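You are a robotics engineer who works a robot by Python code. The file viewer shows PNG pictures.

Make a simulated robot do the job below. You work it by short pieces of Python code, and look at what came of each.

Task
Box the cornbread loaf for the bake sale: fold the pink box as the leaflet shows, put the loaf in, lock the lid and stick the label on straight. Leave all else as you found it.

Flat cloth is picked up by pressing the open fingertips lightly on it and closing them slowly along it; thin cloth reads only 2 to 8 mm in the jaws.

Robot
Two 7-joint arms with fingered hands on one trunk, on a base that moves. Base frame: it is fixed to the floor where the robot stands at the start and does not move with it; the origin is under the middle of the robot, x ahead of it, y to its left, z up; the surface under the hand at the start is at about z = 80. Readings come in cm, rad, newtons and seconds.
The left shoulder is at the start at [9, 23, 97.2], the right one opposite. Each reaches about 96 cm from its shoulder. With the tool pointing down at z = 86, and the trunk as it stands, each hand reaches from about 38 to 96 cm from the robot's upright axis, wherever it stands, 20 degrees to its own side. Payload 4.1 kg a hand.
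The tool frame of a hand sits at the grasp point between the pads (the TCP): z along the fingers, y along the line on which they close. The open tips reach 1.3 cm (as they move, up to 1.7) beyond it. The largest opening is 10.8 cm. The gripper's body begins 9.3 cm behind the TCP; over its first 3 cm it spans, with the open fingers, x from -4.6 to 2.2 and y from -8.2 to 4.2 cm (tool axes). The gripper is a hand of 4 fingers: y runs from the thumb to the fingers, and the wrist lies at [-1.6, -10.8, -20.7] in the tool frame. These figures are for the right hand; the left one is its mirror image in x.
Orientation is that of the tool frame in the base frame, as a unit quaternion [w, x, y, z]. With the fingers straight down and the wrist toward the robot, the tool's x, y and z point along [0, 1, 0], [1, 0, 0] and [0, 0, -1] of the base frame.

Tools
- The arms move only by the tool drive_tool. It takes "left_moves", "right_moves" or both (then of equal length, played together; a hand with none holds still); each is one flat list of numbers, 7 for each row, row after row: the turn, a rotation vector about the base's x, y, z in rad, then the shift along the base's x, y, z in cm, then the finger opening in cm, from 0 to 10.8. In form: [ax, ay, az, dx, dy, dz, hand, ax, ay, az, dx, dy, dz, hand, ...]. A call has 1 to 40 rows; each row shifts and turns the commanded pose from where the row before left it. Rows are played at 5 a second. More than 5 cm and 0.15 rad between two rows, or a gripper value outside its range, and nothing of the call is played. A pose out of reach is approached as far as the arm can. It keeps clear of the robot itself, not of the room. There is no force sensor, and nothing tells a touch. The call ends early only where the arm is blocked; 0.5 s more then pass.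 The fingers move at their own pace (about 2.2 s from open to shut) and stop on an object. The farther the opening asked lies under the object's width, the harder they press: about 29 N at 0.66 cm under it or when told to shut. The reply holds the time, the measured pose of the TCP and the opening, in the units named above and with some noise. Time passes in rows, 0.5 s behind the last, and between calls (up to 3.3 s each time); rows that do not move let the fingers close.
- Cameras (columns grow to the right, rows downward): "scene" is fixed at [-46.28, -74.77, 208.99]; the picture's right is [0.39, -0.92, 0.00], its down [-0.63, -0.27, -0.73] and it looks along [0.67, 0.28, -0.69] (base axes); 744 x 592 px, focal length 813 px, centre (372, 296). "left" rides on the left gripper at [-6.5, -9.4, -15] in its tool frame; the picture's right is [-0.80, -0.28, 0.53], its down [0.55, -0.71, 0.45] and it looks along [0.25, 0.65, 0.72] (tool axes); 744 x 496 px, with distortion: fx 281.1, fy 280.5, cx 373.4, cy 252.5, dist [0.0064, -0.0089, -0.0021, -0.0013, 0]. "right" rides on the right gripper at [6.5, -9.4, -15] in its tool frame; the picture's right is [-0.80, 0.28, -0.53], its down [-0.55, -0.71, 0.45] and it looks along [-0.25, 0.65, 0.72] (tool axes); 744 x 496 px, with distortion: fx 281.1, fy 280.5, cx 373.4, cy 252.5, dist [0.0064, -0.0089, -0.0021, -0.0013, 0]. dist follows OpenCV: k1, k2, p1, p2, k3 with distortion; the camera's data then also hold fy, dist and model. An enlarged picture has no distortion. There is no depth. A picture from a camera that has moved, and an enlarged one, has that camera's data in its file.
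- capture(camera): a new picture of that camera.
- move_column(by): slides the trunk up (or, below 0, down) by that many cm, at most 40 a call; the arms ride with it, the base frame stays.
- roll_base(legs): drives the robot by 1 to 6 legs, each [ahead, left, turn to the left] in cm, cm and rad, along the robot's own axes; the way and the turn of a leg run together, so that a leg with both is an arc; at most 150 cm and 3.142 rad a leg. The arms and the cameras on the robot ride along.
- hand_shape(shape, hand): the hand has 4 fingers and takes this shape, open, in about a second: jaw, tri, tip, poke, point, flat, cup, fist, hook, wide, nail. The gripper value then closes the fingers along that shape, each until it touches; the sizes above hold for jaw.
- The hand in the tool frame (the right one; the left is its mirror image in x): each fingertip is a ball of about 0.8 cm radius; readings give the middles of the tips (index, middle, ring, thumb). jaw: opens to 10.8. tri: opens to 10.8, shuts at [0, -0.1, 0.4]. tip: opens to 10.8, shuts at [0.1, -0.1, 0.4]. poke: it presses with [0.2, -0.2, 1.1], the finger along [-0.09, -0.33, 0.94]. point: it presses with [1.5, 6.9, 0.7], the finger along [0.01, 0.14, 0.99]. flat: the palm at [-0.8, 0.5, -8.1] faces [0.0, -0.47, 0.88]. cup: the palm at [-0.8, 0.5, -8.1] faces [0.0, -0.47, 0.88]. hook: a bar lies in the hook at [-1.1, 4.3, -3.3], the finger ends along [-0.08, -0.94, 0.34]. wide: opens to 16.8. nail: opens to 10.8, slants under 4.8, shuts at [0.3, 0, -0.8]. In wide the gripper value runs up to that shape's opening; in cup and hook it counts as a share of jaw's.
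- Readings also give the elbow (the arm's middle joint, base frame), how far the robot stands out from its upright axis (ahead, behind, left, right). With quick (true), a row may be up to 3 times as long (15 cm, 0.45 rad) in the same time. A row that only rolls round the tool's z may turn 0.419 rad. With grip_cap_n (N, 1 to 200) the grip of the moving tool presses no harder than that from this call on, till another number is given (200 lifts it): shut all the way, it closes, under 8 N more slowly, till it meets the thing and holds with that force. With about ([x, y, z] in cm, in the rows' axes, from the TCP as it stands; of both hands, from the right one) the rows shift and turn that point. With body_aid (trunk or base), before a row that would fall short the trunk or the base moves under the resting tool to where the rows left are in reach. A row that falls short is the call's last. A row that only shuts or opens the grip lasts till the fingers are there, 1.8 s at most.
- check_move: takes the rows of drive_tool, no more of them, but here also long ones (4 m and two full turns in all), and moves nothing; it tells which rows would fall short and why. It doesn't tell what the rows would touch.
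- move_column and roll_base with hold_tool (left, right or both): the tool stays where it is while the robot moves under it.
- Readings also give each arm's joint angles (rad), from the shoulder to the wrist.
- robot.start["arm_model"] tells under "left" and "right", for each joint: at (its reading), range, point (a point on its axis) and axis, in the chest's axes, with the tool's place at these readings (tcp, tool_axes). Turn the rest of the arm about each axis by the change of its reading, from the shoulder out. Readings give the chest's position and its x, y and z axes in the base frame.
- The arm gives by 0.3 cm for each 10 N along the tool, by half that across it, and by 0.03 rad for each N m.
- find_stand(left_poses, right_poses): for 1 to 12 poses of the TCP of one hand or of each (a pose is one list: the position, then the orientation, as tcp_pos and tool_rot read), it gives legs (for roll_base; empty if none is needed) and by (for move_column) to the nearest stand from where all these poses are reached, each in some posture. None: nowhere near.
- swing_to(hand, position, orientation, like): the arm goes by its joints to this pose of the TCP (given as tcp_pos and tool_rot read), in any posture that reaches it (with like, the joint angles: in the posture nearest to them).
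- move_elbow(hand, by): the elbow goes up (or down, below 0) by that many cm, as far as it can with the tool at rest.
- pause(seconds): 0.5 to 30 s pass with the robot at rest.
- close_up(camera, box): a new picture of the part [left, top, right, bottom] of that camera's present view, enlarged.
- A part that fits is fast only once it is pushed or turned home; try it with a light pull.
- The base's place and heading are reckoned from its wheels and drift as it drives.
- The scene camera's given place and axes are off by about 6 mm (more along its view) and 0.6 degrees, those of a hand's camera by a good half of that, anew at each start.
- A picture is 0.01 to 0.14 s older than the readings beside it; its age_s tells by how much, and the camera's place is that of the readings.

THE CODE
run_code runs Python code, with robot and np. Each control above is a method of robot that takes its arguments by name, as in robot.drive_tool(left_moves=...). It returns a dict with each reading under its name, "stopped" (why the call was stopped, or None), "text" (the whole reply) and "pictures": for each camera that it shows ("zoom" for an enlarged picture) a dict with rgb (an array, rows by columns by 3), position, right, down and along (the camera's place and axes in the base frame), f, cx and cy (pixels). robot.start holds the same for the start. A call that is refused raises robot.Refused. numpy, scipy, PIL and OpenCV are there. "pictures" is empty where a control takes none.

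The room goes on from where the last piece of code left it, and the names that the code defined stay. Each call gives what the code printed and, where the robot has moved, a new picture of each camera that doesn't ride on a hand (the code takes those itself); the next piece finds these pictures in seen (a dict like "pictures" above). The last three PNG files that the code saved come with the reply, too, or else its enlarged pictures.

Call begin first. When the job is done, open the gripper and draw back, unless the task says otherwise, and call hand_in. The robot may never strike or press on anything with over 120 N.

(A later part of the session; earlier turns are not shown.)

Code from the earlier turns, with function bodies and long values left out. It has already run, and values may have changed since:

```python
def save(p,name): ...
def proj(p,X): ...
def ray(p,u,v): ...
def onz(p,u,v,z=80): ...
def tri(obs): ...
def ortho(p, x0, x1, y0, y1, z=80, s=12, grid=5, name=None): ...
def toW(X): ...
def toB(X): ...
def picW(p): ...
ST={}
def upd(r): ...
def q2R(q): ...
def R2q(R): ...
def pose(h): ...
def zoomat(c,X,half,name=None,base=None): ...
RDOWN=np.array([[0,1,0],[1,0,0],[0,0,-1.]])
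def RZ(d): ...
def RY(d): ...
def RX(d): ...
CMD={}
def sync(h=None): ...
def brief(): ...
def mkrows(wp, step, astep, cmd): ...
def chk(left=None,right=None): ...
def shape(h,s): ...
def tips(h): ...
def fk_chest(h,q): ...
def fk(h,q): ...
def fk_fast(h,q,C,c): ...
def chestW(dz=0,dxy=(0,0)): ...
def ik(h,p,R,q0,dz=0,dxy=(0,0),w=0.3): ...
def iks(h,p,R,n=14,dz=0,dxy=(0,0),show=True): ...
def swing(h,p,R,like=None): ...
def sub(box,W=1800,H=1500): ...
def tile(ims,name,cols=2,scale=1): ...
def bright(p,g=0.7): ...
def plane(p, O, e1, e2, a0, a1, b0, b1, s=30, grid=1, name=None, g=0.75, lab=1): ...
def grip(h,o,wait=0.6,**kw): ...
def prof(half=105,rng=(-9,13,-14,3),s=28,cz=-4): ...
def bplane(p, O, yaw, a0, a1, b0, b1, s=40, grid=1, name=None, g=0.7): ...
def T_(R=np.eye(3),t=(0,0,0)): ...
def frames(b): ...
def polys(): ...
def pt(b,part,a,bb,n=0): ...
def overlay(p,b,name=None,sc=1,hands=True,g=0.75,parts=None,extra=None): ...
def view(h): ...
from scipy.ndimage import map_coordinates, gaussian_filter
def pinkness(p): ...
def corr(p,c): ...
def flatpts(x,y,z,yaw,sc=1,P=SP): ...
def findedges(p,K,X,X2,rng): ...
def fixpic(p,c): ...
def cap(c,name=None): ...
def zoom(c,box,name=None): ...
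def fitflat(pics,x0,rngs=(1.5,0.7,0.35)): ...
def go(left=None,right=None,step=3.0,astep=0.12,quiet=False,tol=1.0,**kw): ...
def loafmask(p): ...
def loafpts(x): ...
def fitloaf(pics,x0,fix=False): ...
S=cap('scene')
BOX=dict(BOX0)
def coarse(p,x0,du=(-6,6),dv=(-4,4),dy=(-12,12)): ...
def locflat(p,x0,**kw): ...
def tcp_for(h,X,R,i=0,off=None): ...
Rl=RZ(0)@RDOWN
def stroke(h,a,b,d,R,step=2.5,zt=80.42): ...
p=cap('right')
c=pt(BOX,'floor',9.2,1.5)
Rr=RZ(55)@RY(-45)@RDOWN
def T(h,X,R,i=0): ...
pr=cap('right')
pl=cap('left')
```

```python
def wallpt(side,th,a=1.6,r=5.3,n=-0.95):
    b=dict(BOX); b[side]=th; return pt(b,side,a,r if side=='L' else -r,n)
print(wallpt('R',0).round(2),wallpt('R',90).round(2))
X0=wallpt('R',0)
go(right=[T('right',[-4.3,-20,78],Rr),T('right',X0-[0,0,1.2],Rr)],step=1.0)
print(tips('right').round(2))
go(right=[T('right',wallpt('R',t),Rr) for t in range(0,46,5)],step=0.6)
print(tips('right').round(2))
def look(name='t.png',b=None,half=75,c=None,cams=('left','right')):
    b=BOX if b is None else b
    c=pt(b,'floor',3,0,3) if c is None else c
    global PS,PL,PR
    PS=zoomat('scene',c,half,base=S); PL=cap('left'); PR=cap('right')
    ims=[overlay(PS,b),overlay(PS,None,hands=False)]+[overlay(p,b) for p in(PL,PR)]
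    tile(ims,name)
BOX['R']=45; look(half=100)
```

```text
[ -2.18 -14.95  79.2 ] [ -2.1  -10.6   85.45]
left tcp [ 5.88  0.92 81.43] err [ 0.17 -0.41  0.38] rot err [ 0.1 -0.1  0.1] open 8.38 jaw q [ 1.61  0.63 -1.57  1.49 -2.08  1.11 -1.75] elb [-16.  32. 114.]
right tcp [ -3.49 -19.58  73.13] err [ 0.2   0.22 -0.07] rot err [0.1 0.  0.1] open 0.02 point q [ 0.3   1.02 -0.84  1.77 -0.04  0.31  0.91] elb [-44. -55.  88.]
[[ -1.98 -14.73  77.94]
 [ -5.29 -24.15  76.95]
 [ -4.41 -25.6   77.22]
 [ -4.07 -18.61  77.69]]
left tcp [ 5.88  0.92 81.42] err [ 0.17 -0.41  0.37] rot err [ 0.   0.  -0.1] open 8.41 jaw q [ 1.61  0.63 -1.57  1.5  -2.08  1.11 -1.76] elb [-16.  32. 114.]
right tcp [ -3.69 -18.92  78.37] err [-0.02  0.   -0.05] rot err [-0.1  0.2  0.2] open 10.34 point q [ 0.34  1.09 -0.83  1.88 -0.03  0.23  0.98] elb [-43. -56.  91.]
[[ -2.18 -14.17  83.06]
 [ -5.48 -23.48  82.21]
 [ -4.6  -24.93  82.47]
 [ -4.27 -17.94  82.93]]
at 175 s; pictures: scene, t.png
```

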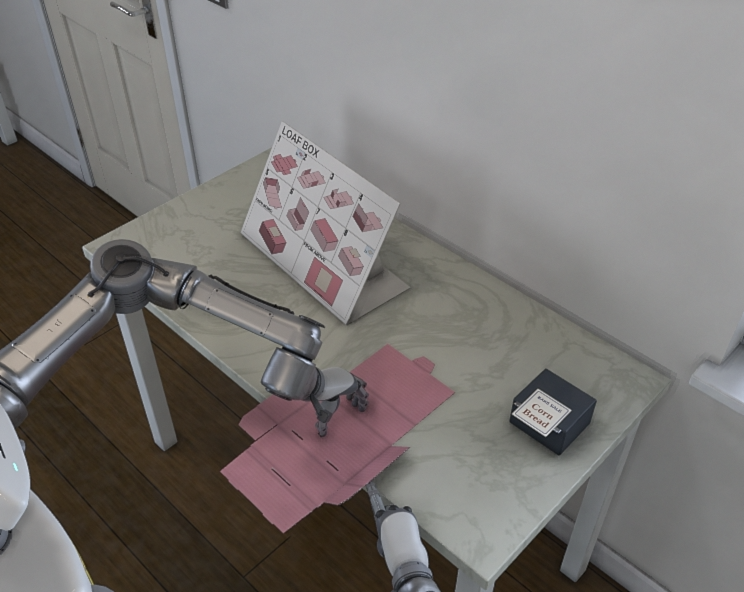

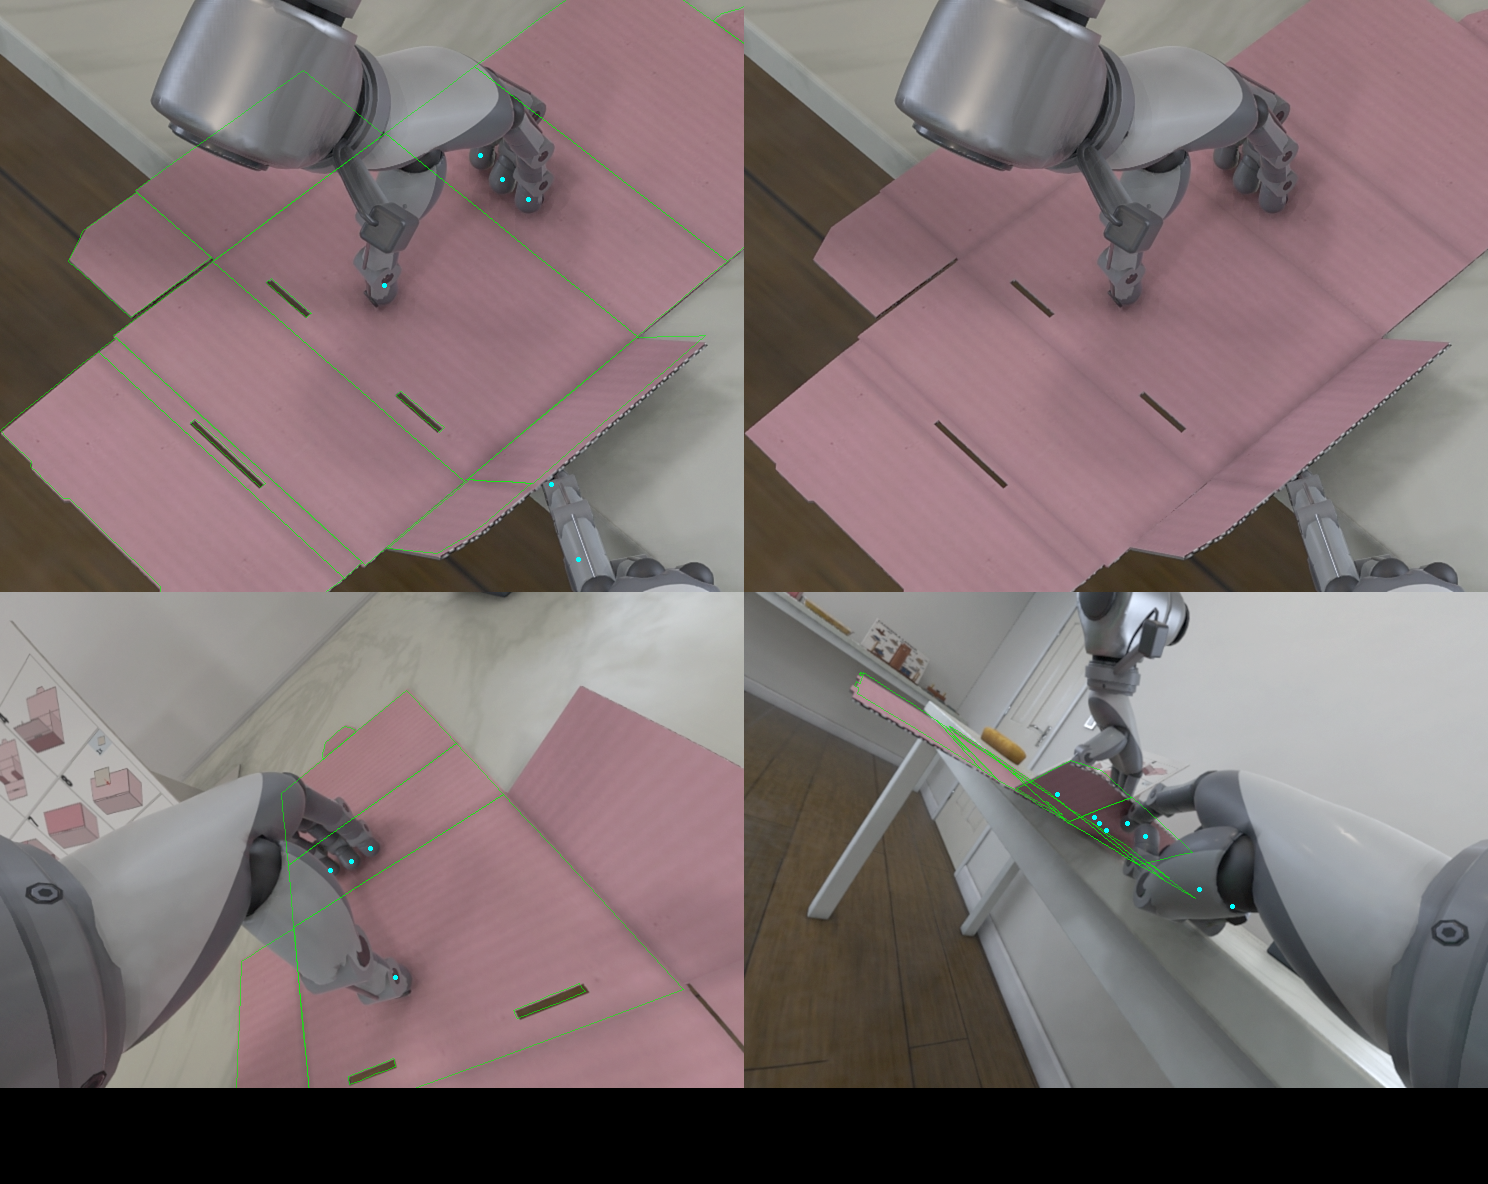

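```python
from matplotlib.path import Path as MPath
```

```text
Traceback (most recent call last):
  File "code40", line 2, in <module>
    from matplotlib.path import Path as MPath
ModuleNotFoundError: No module named 'matplotlib'
at 175 s; pictures: none, as the robot has not moved
```

```python
def inpoly(P,Q):
    P=np.asarray(P,float); ins=np.zeros(len(Q),bool); x,y=Q[:,0],Q[:,1]
    for i in range(len(P)):
        (x1,y1),(x2,y2)=P[i],P[(i+1)%len(P)]
        if y1!=y2: ins^=((y1>y)!=(y2>y))&(x<(x2-x1)*(y-y1)/(y2-y1)+x1)
    return ins
def mkedges():
    E={}
    for k,PP in polys().items():
        A=[];B=[]
        for P in PP:
            P=np.array(P+[P[0]],float)
            for i in range(len(P)-1):
                L=np.linalg.norm(P[i+1]-P[i]); n=int(L/0.4)
                for t in (np.arange(n)+0.5)/max(n,1): A.append(P[i]+t*(P[i+1]-P[i])); B.append((P[i+1]-P[i])/L)
        E[k]=(np.c_[A,np.full(len(A),-0.05)],np.c_[B,np.zeros(len(B))])
    return E
EDG=mkedges(); POL=polys()
def grads(p,sig):
    key='_g%g'%sig
    if key not in p:
        a=p['rgb'].astype(np.float32); l=np.log(a.mean(2)+10)*60; k=(a[...,0]-a[...,1])/(a.mean(2)+20)*250
        p[key]=[(gaussian_filter(c,sig,order=(0,1))*sig,gaussian_filter(c,sig,order=(1,0))*sig) for c in(l,k)]
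    return p[key]
def score(b,pics,parts=None,sig=1.2):
    T=frames(b); ks=list(parts or T.keys())
    X=np.concatenate([EDG[k][0]@T[k][:3,:3].T+T[k][:3,3] for k in ks]); D=np.concatenate([EDG[k][1]@T[k][:3,:3].T for k in ks]); own=np.concatenate([[k]*len(EDG[k][0]) for k in ks])
    tot=0
    for p in pics:
        vis=np.ones(len(X),bool)
        for k in T:
            Ri=T[k][:3,:3]; c=(p['position']-T[k][:3,3])@Ri; Y=(X-T[k][:3,3])@Ri
            cr=(Y[:,2]*c[2]<0)&(np.abs(Y[:,2])>0.2)&(own!=k)
            if cr.any():
                t=Y[cr,2]/(Y[cr,2]-c[2]); Q=Y[cr,:2]+t[:,None]*(c[:2]-Y[cr,:2]); idx=np.where(cr)[0]; vis[idx[inpoly(POL[k][0],Q)]]=False
        uv=proj(p,X); t=proj(p,X+0.1*D)-uv; t/=np.linalg.norm(t,axis=1)[:,None]+1e-9; H,W=p['rgb'].shape[:2]
        vis&=(uv[:,0]>2)&(uv[:,0]<W-3)&(uv[:,1]>2)&(uv[:,1]<H-3)
        if not vis.any(): continue
        uv=uv[vis];t=t[vis]; g2=0
        for gx,gy in grads(p,sig):
            g2=g2+(map_coordinates(gx,[uv[:,1],uv[:,0]],order=1)*t[:,1]-map_coordinates(gy,[uv[:,1],uv[:,0]],order=1)*t[:,0])**2
        tot+=np.sqrt(np.minimum(np.sqrt(g2),25)).sum()
    return tot
KIDS=dict(L=['L','eL'],R=['R','eR'],eL=['eL'],eR=['eR'],F=['F','rim','inn'],rim=['rim','inn'],inn=['inn'],B=['B','lid','tab'],lid=['lid','tab'],tab=['tab'])
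def scan(k,pics,lo,hi,st=1.0,parts=None,sig=1.5,b=None,show=True):
    b=BOX if b is None else b
    vs=np.arange(lo,hi+1e-6,st); sc=[score({**b,k:v},pics,parts or KIDS.get(k),sig) for v in vs]; b[k]=float(vs[int(np.argmax(sc))])
    if show: print(k,round(b[k],2),'peak/median %.2f'%(max(sc)/(np.median(sc)+1e-9)))
    return b[k]
from scipy.optimize import minimize
def refine(pics,keys,parts=None,sigs=(4,1.5),b=None):
    b=BOX if b is None else b
    scl=np.array([dict(x=.15,y=.15,z=.1,yaw=.5,pitch=.5,roll=.5).get(k,1.5) for k in keys])
    for sig in sigs:
        x0=np.array([b[k] for k in keys],float)
        f=lambda d:-score({**b,**dict(zip(keys,x0+d*scl))},pics,parts,sig)
        s=minimize(f,np.zeros(len(keys)),method='Nelder-Mead',options=dict(initial_simplex=np.r_[np.zeros((1,len(keys))),np.eye(len(keys))*sig/2],xatol=0.08,fatol=0.5,maxfev=70*len(keys)))
        b.update(dict(zip(keys,map(float,x0+s.x*scl))))
    print({k:round(b[k],2) for k in keys})
scan('R',[PS,PL,PR],20,70)
go(right=[T('right',wallpt('R',t),Rr) for t in range(50,101,5)],step=0.6,quiet=True)
print(tips('right')[0].round(2),wallpt('R',100).round(2))
look(half=100); scan('R',[PS,PL,PR],70,120)
go(right=[T('right',wallpt('R',t),Rr) for t in range(95,39,-10)],step=1.0,quiet=True)
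look(half=100); scan('R',[PS,PL,PR],30,120)
upd(robot.pause(seconds=4))
look(half=100); scan('R',[PS,PL,PR],30,120); look(half=100)
```

```text
R 43.0 peak/median 1.62
[-1.98 -9.66 85.49] [-2.08 -9.66 85.53]
R 100.0 peak/median 1.50
R 64.0 peak/median 1.69
R 64.0 peak/median 1.70
at 185 s; pictures: scene, t.png
```

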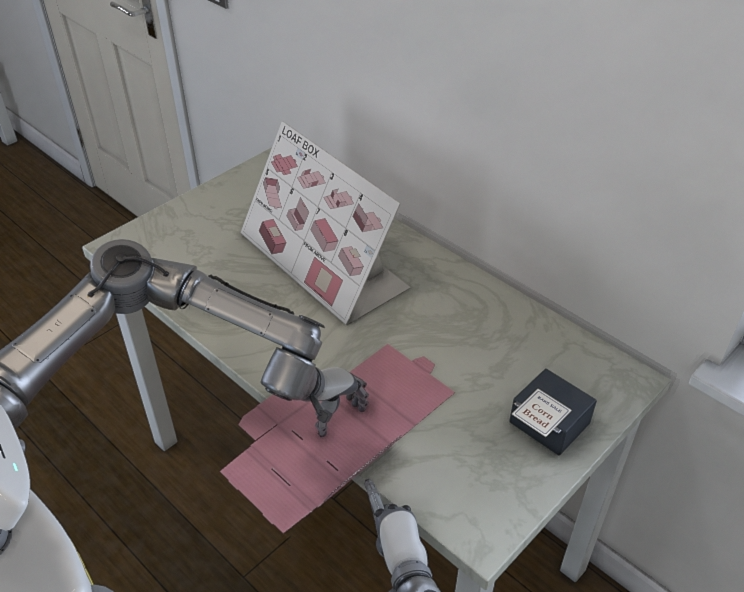

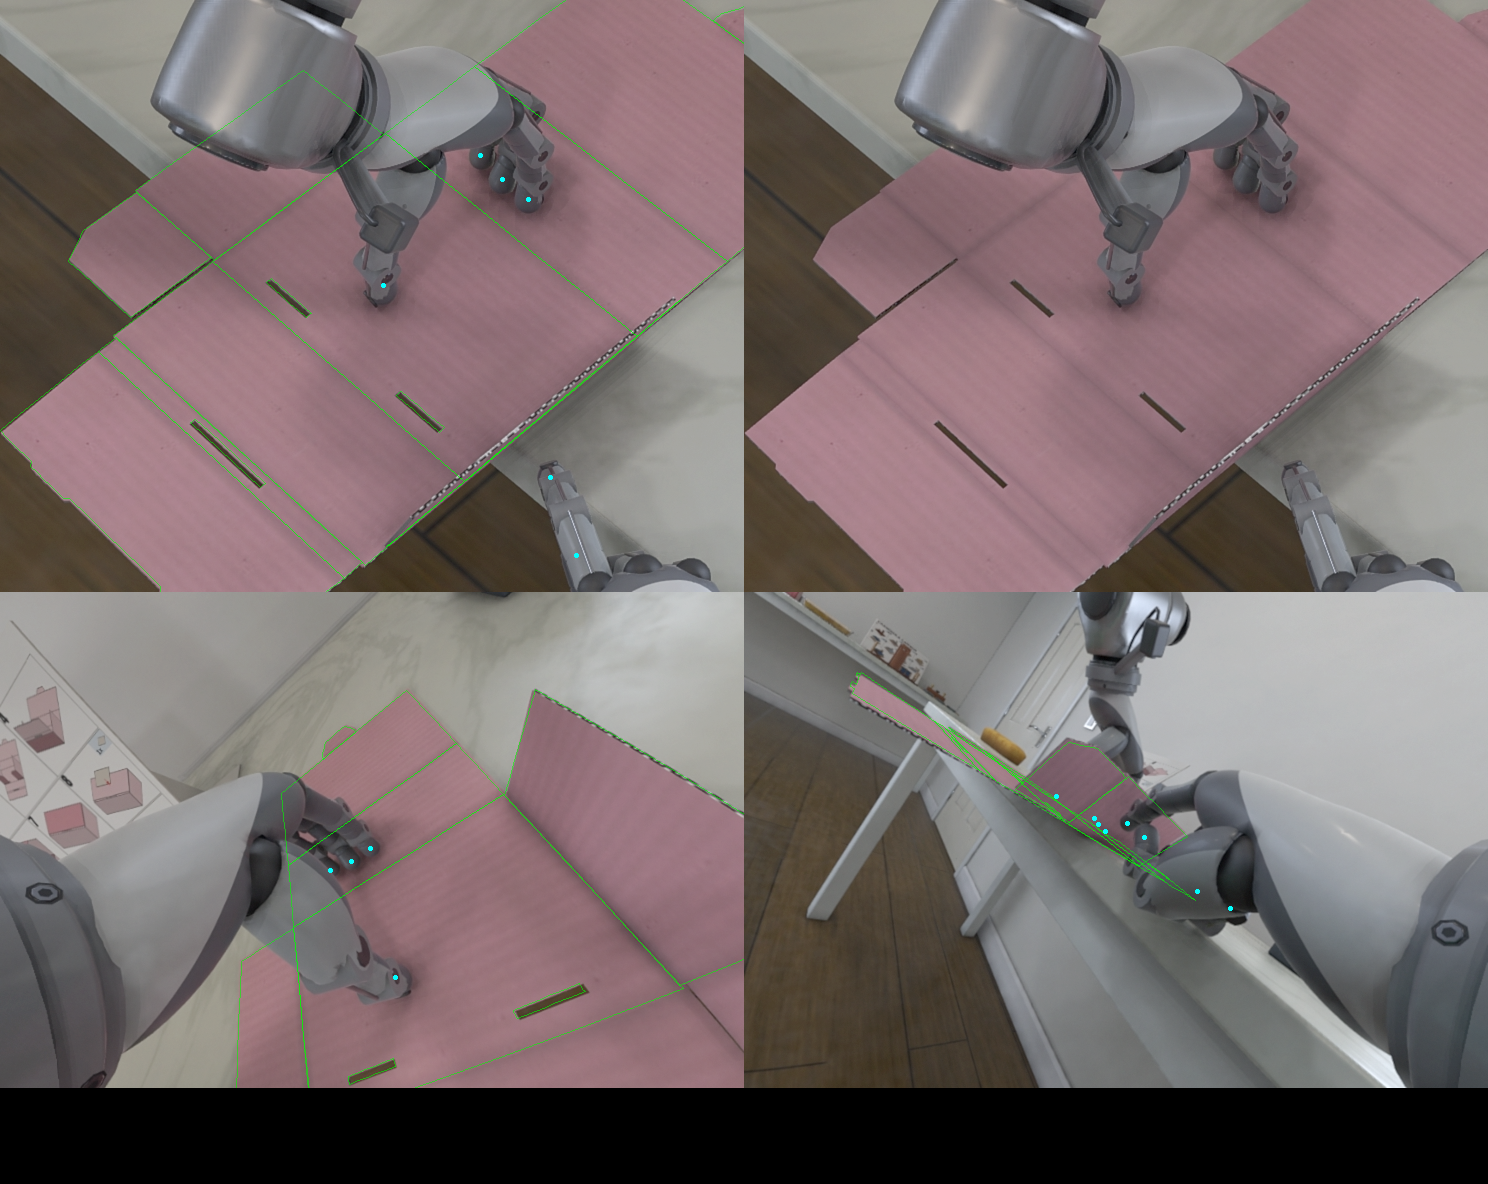

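```python
def foldwall(h,side,R,t0,t1,back=70,r=5.3,a=1.6):
    go(**{h:[T(h,wallpt(side,t,a,r),R) for t in np.linspace(t0,t1,int((t1-t0)/6)+2)]},step=0.7,quiet=True)
    pics=[cap('left'),cap('right'),zoomat('scene',pt(BOX,'floor',3,0,3),100,base=S)]; scan(side,pics,t1-15,t1+12)
    go(**{h:[T(h,wallpt(side,t,a,r),R) for t in np.linspace(t1,back,8)[1:]]},step=1.2,quiet=True)
    pics=[cap('left'),cap('right'),zoomat('scene',pt(BOX,'floor',3,0,3),100,base=S)]; scan(side,pics,55,115,0.5)
foldwall('right','R',Rr,55,127)
look(half=100)
```

```text
R 127.0 peak/median 1.36
R 82.5 peak/median 1.46
at 190 s; pictures: scene, t.png
```

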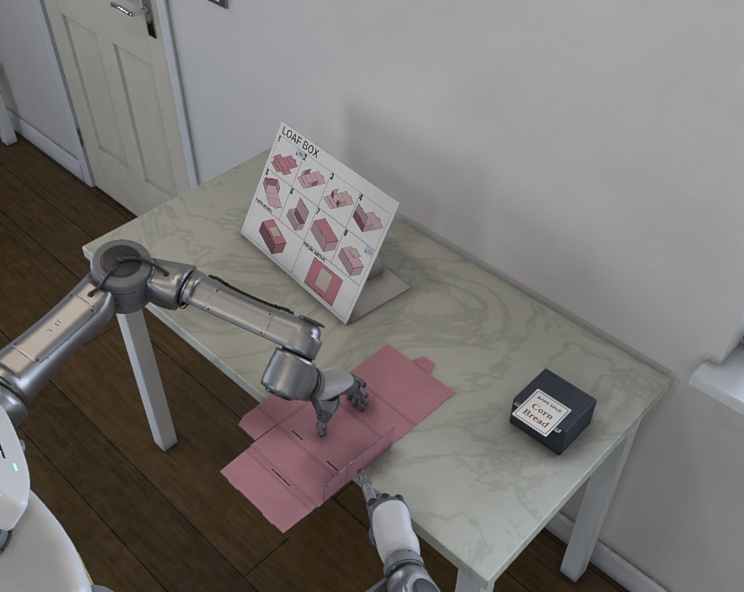

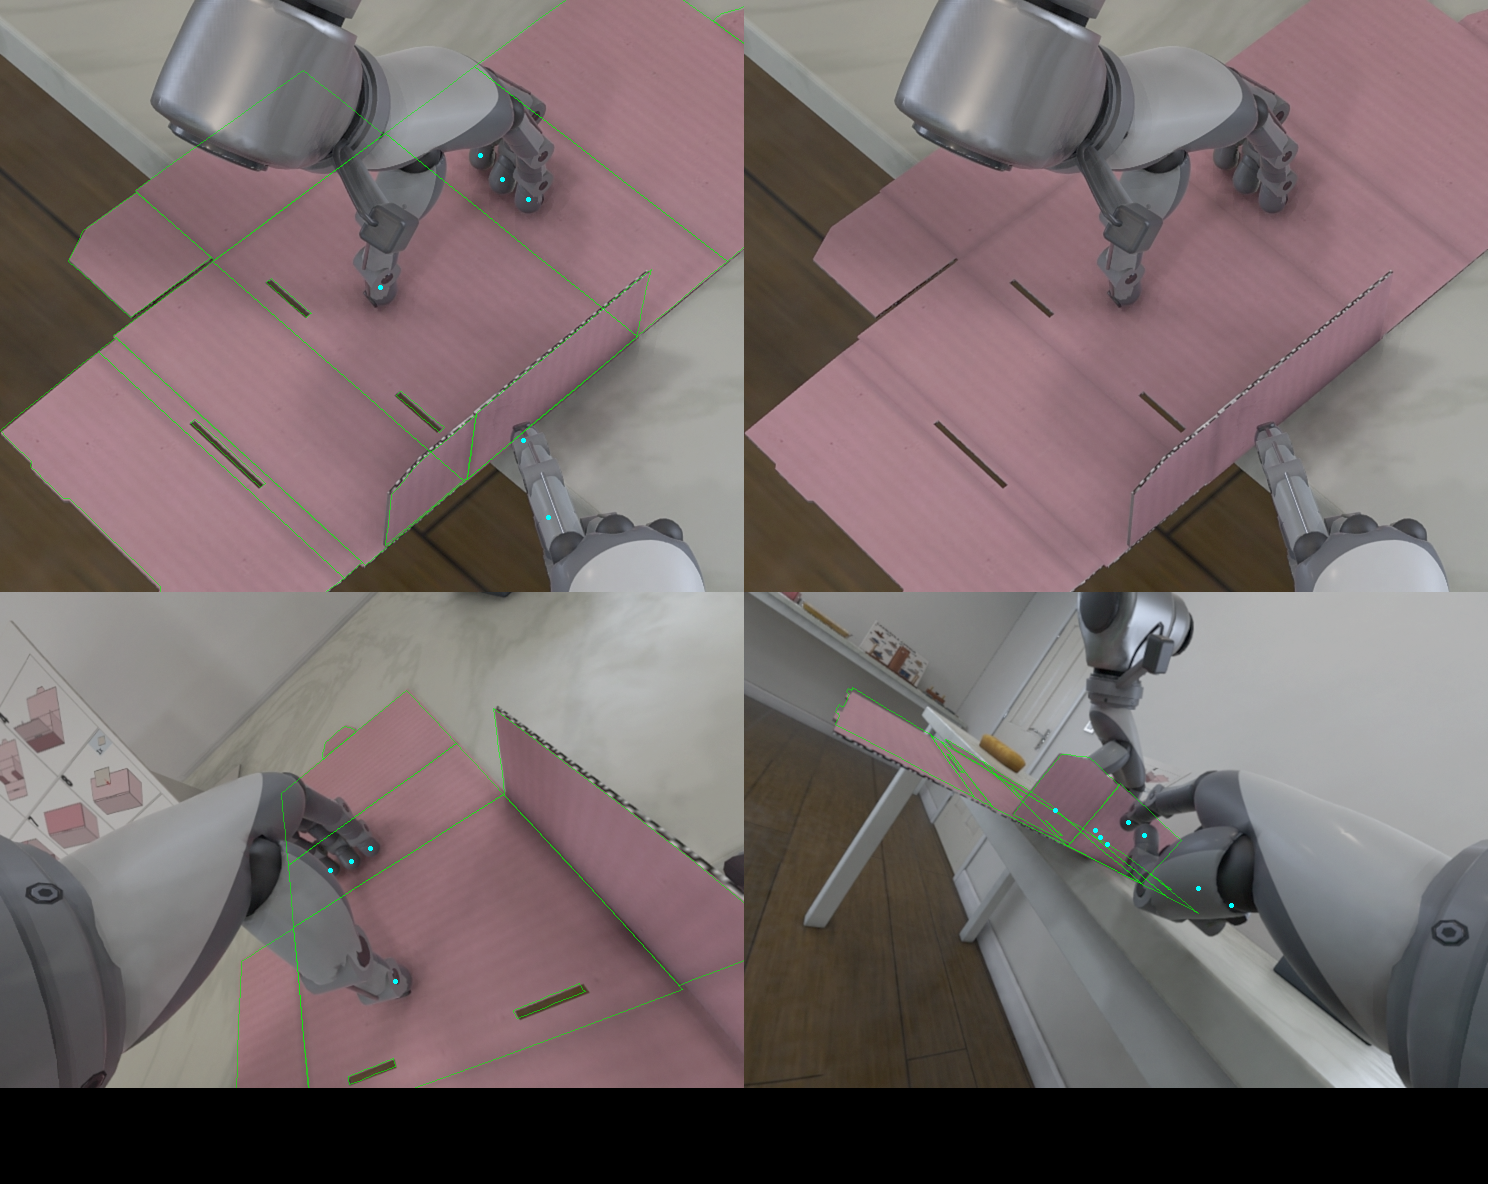

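```python
Rs=RZ(60)@RY(-10)@RDOWN
go(right=[T('right',[0,-17,90],Rr),T('right',[0,-17,90],Rs)],astep=0.1)
X=wallpt('R',90,a=2.0,r=5.6,n=1.1); print(X)
go(right=[T('right',X+[0,0,3.5],Rs)],step=1.5)
pics=[cap('left'),cap('right'),zoomat('scene',pt(BOX,'floor',3,0,3),100,base=S)]
tile([overlay(p,BOX) for p in pics],'t.png')
```

```text
left tcp [ 5.87  0.92 81.42] err [ 0.16 -0.42  0.37] rot err [ 0.   0.  -0.1] open 8.43 jaw q [ 1.61  0.63 -1.57  1.5  -2.08  1.11 -1.75] elb [-16.  32. 114.]
right tcp [ -1.98 -23.22  88.64] err [ 0.08  0.27 -0.18] rot err [0.1 0.1 0.1] open 0.0 point q [ 1.69  1.39 -2.08  1.83 -0.34  0.38  1.85] elb [-33. -54. 121.]
[-1.66422394 -8.55373078 85.75      ]
left tcp [ 5.87  0.93 81.42] err [ 0.16 -0.41  0.37] rot err [0.  0.  0.1] open 8.43 jaw q [ 1.61  0.63 -1.57  1.5  -2.08  1.11 -1.75] elb [-16.  32. 114.]
right tcp [ -3.61 -14.93  87.98] err [ 0.12  0.11 -0.09] rot err [0.1 0.1 0.1] open 0.0 point q [ 1.78  1.25 -2.16  1.94 -0.37  0.17  1.99] elb [-29. -51. 122.]
at 195 s; pictures: scene, t.png
```

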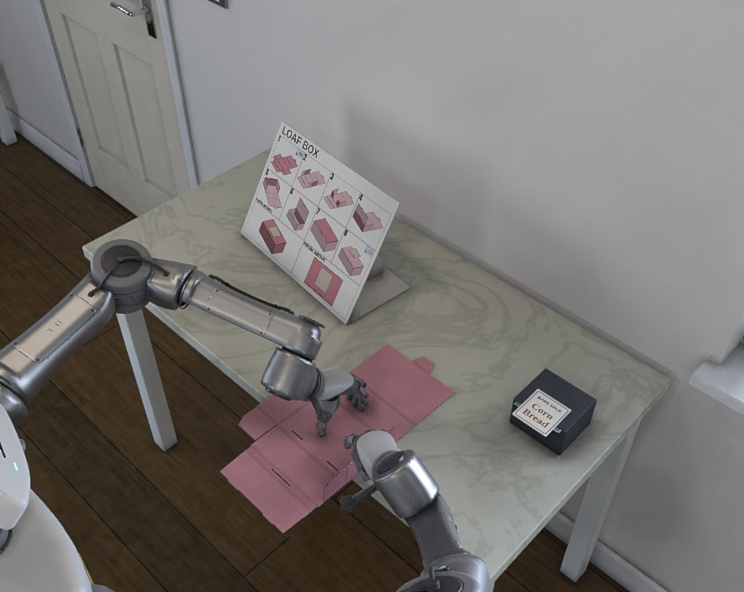

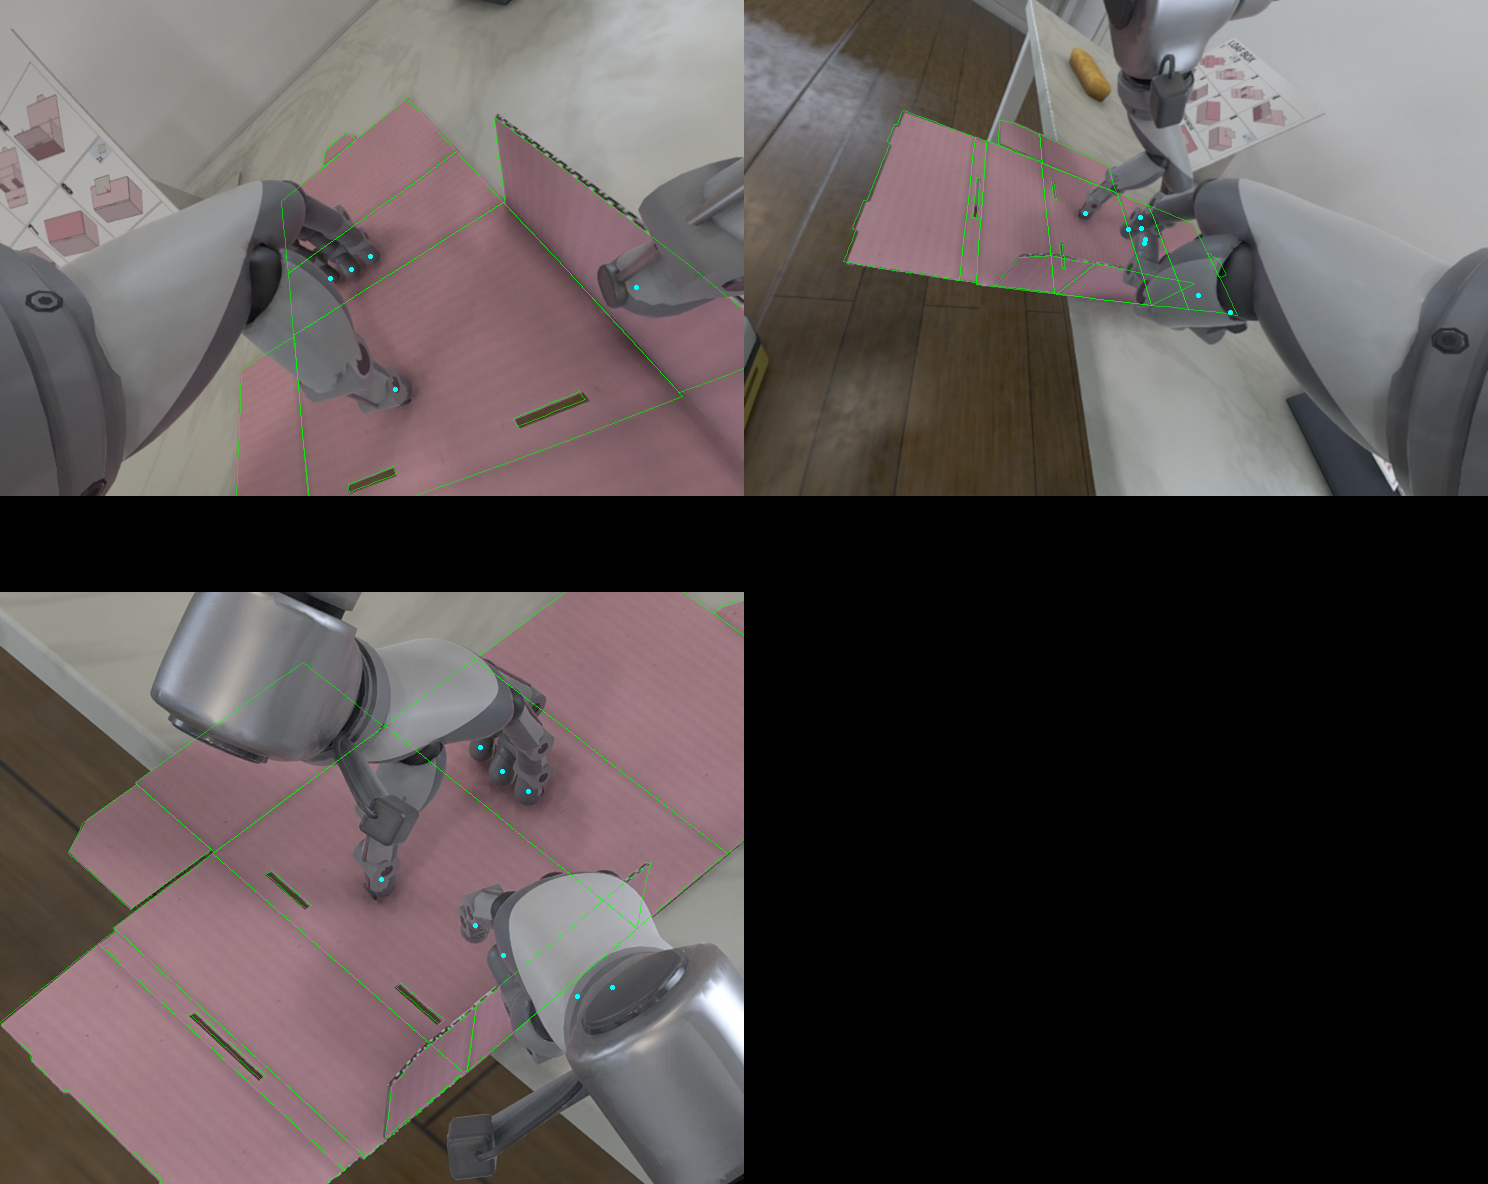

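```python
def pics3(half=100,c=None):
    return [cap('left'),cap('right'),zoomat('scene',pt(BOX,'floor',3,0,3) if c is None else c,half,base=S)]
go(right=[T('right',X,Rs)],step=1.0,quiet=True)
go(right=[T('right',wallpt('R',t,2.0,5.6,0.85),Rs) for t in(82,75,68,61)],step=0.7,quiet=True)
scan('R',pics3(),45,100)
go(right=[T('right',wallpt('R',t,2.0,5.6,0.85),Rs) for t in(70,80,90)]+[T('right',X+[0,0,3.5],Rs)],step=1.0,quiet=True)
pics=pics3(); scan('R',pics,45,100,0.5)
tile([overlay(p,BOX) for p in pics],'t.png')
```

```text
R 61.0 peak/median 1.60
R 64.0 peak/median 1.49
at 200 s; pictures: scene, t.png
```

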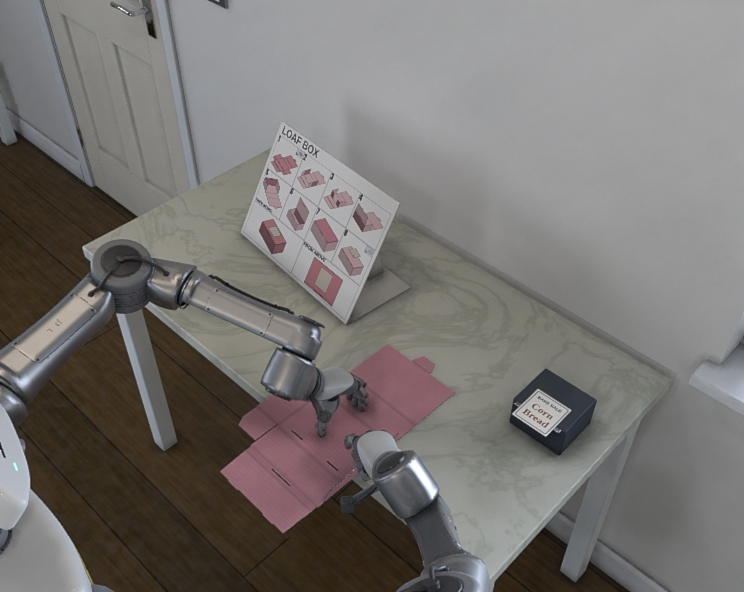

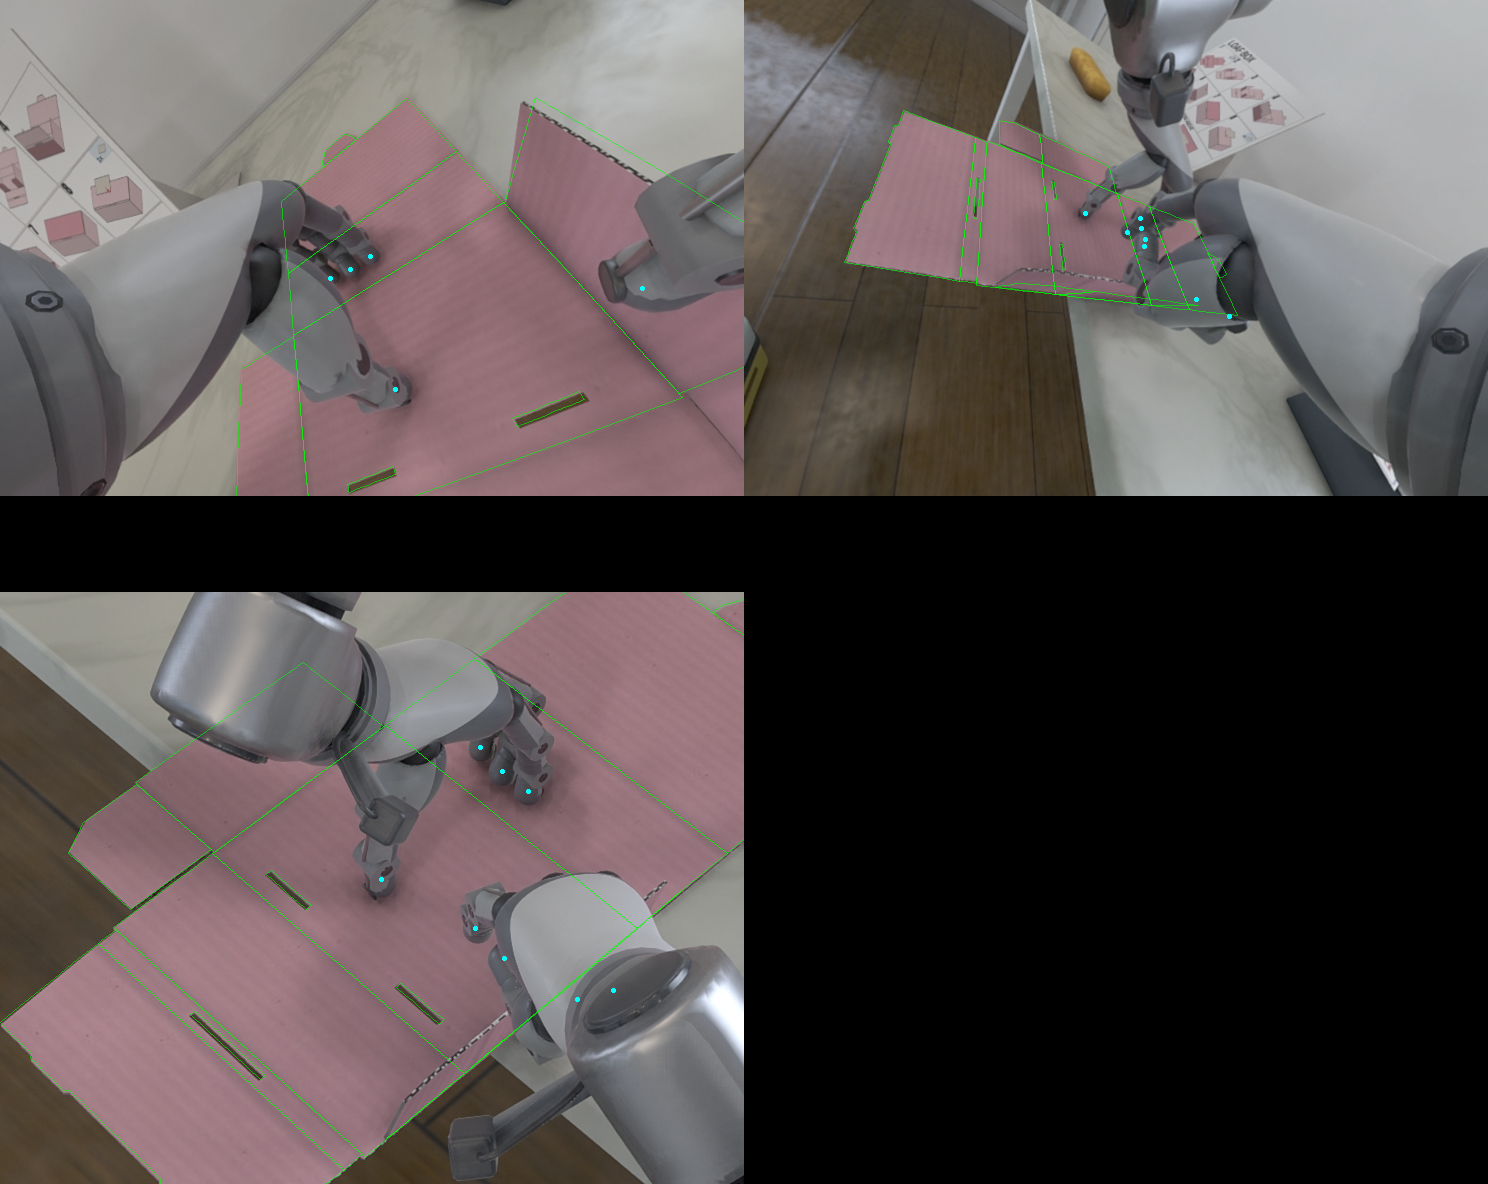

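```python
scan('R',pics[:2],66,100,0.5)
go(right=[T('right',[-2,-16,90],Rs),T('right',[-2,-16,90],Rr),T('right',wallpt('R',50),Rr)],astep=0.1,step=2)
def foldwall(h,side,R,t0,t1,back=76,r=5.3,a=1.6):
    go(**{h:[T(h,wallpt(side,t,a,r),R) for t in np.linspace(t0,t1,int((t1-t0)/6)+2)]},step=0.7,quiet=True)
    pics=pics3(); scan(side,pics,t1-15,t1+12)
    go(**{h:[T(h,wallpt(side,t,a,r),R) for t in np.linspace(t1,back,8)[1:]]},step=1.2,quiet=True)
    pics=pics3(); scan(side,pics,70,115,0.5)
foldwall('right','R',Rr,55,136)
look(half=100)
```

```text
R 71.5 peak/median 1.35
left tcp [ 5.86  0.93 81.42] err [ 0.15 -0.41  0.37] rot err [ 0.  -0.2  0.1] open 8.43 jaw q [ 1.61  0.63 -1.57  1.5  -2.08  1.11 -1.75] elb [-16.  32. 114.]
right tcp [ -3.64 -18.53  78.7 ] err [ 0.06  0.   -0.11] rot err [-0.1 -0.1  0.2] open 10.38 point q [ 0.35  1.09 -0.84  1.9  -0.02  0.22  0.97] elb [-43. -56.  91.]
R 133.0 peak/median 1.29
R 90.0 peak/median 1.49
at 208 s; pictures: scene, t.png
```

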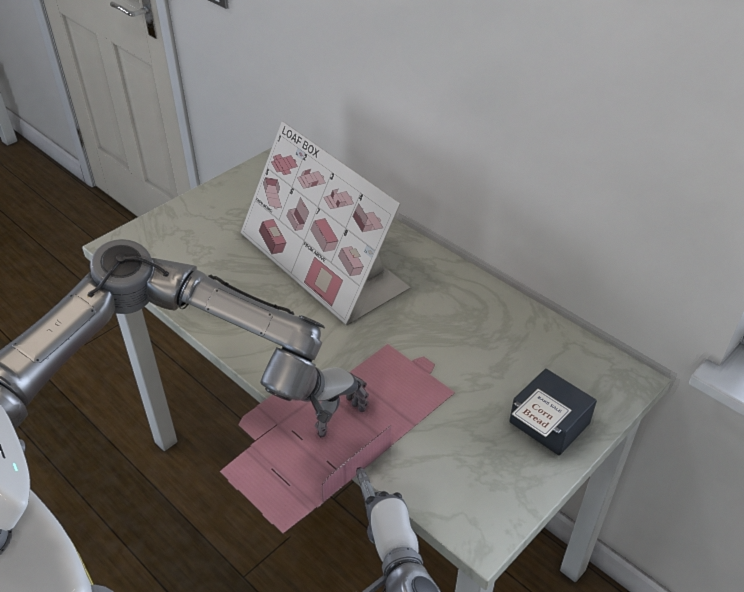

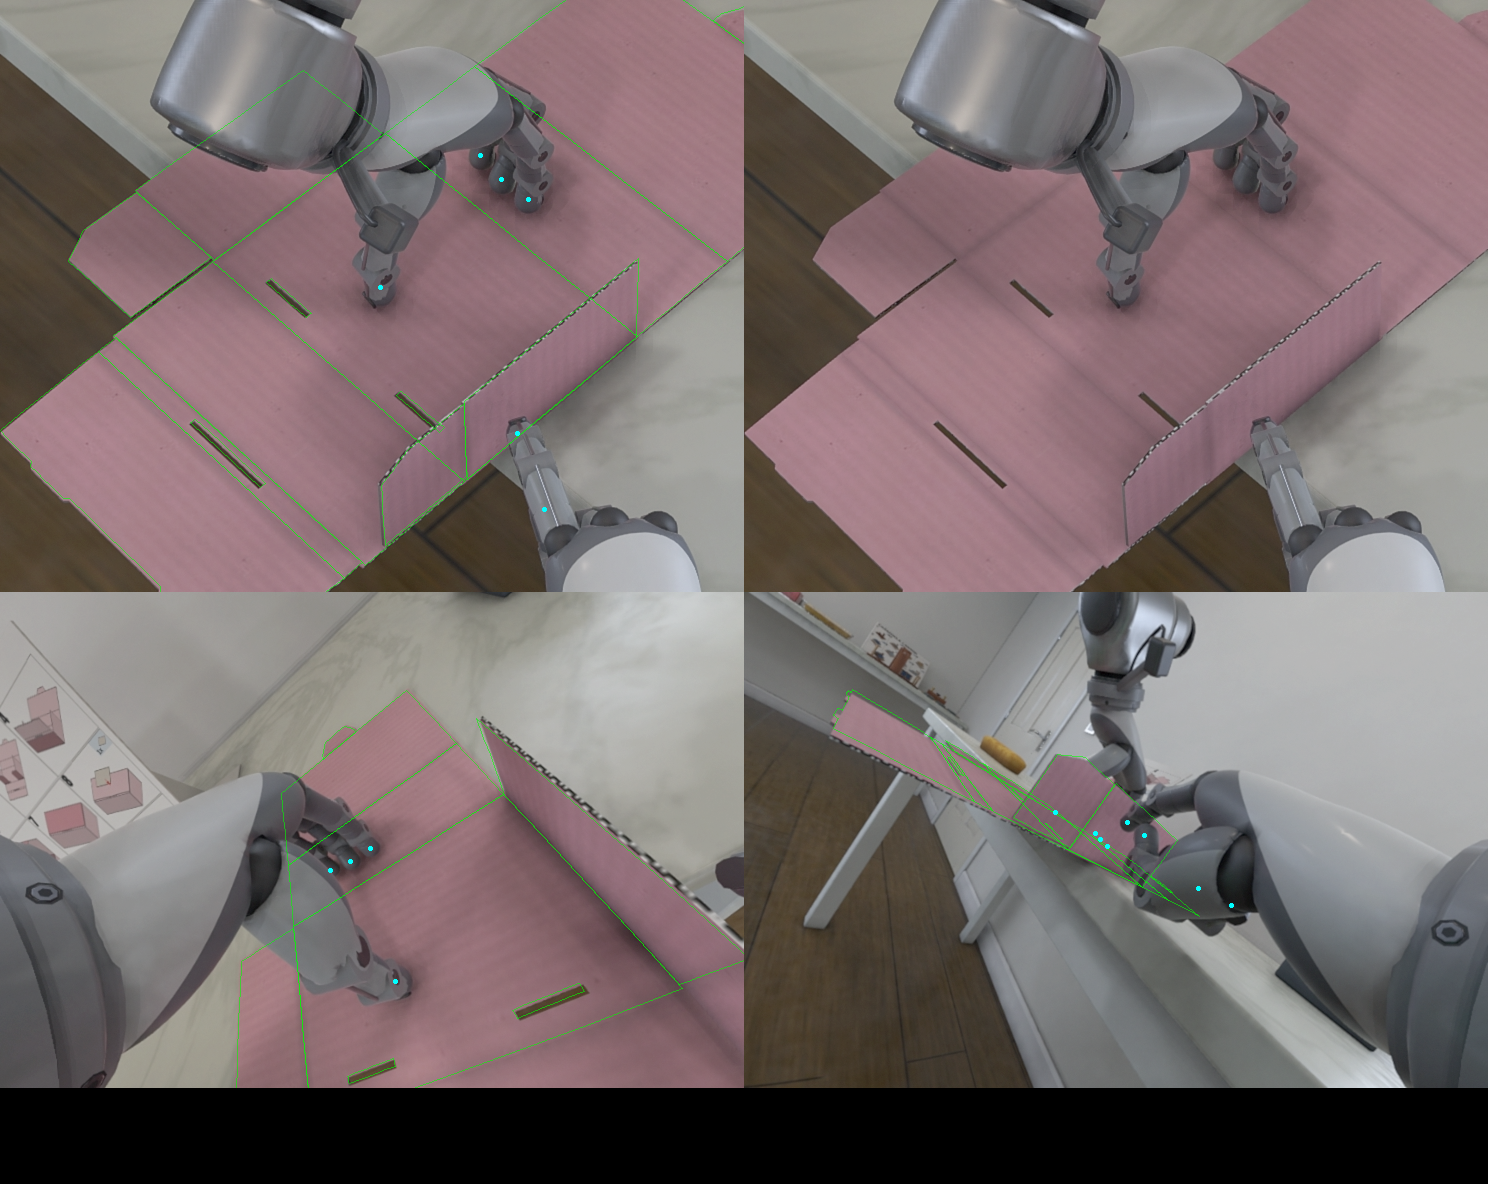

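```python
go(right=[T('right',[-2,-17,86],Rr),T('right',[-2,-19,95],Rr)],quiet=True)
go(left=[(CMD['left'][0]+[0,0,2],None)],step=1,quiet=True)
go(left=[(CMD['left'][0]+[0,0,10],None),([-2,22,95],RZ(-20)@RDOWN)],quiet=True)
shape('left','point'); shape('right','jaw')
Rl=RZ(-55)@RY(-45)@RDOWN
chk(left=T('left',[-5,22,92],Rl))
Rh=RZ(10)@RDOWN
c=pt(BOX,'floor',9.2,-1.0)
chk(right=[([0,-16,98],Rh),([c[0],c[1],95],Rh),([c[0],c[1],81.1],Rh)])
```

```text
left point 0.0 [[-1.52, 6.81, 0.11], [1.15, -0.77, -6.02], [2.71, -1.11, -6.51], [-1.22, 3.7, -2.96]]
right jaw 10.07 [[0.93, 6.01, 0.32], [-1.03, 5.36, 0.46], [-2.83, 5.57, 0.2], [-0.7, -5.66, 0.36]]
left hand would fall short: row 1 (row 1: joint 7 at its end (1 is at the shoulder); short by 5.2 cm and 0.524 rad; another posture of the arm reaches the last pose; with body_aid the robot looks for a place from which the rows are in reach)
left fingertips at the last pose, as now bent (base frame): [[39.3, -7.4, 92.0], [39.4, 2.6, 90.9], [40.8, 3.6, 91.3], [38.6, -3.0, 91.6]]
every row is in reach
right fingertips at the last pose, as now bent (base frame): [[47.4, -33.0, 80.6], [46.9, -34.8, 80.6], [46.5, -36.5, 80.9], [35.2, -32.3, 80.8]]
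at 216 s; pictures: scene
```

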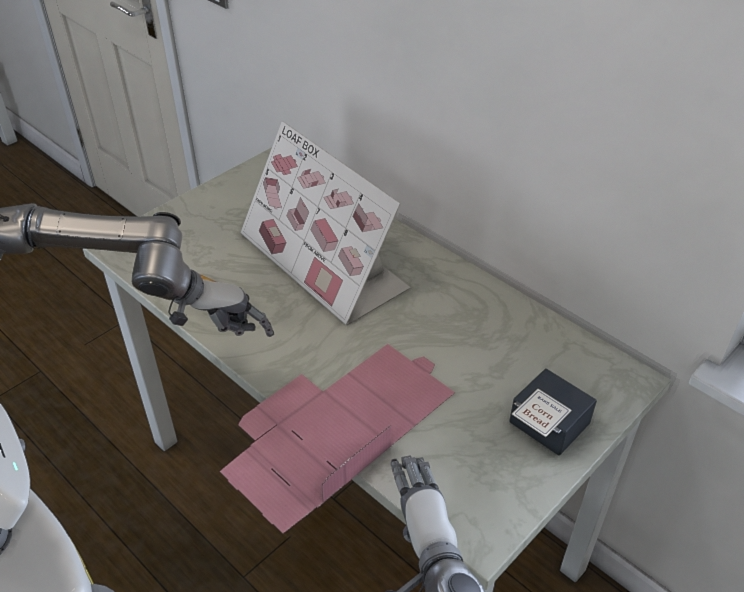

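```python
go(left=[([-8,28,106],RZ(-20)@RDOWN)],quiet=True)
P=tcp_for('left',[-8,26,106],Rl)
q,e,mg,_=ik('left',P,Rl,np.array([0.23,1.37,-0.65,1.99,0.05,0.36,1.07])); print(q.round(2),e,mg)
swing('left',P,Rl,q)
go(right=[([0,-16,98],Rh,8.5),([c[0],c[1],95],Rh),([c[0],c[1],83],Rh)],astep=0.1)
pics=pics3(); refine(pics[1:],['x','y','yaw'],parts=['floor','L','eL','B','lid'],sigs=(2,1.2)); print(tips('right').round(2))
tile([overlay(p,BOX) for p in pics],'t.png')
```

```text
[ 0.01  1.53 -0.15  2.   -0.19  0.51  1.6 ] 0.0007541553068655517 0.5084724337620621
left tcp [ -9.45  30.91 101.28] err [0.11 0.03 0.02] rot err [-0.2  0.  -0.2] open 10.37 point q [-0.01  1.56 -0.13  2.01 -0.13  0.51  1.57] elb [-53.  62. 106.]
right tcp [ -3.44 -23.74  90.03] err [ 0.02  0.03 -0.2 ] rot err [-0.2 -0.1  0.2] open 10.45 jaw q [ 0.44  1.38 -0.78  2.    0.08  0.28  1.15] elb [-44. -60. 100.]
left tcp [ -9.44  30.89 101.29] err [0.12 0.01 0.03] rot err [-0.2  0.  -0.2] open 10.37 point q [-0.02  1.55 -0.13  2.02 -0.14  0.51  1.56] elb [-53.  62. 106.]
right tcp [ 5.68 -0.97 82.95] err [ 0.01  0.19 -0.05] rot err [-0.   0.2 -0. ] open 8.39 jaw q [ 1.56  0.71 -1.66  1.86  0.86 -1.09  1.58] elb [-17. -35. 113.]
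{'x': -3.6, 'y': -0.08, 'yaw': -0.91}
[[10.49  0.79 82.53]
 [10.78 -1.09 82.5 ]
 [11.18 -2.76 82.92]
 [ 0.84 -2.41 82.65]]
at 228 s; pictures: scene, t.png
```

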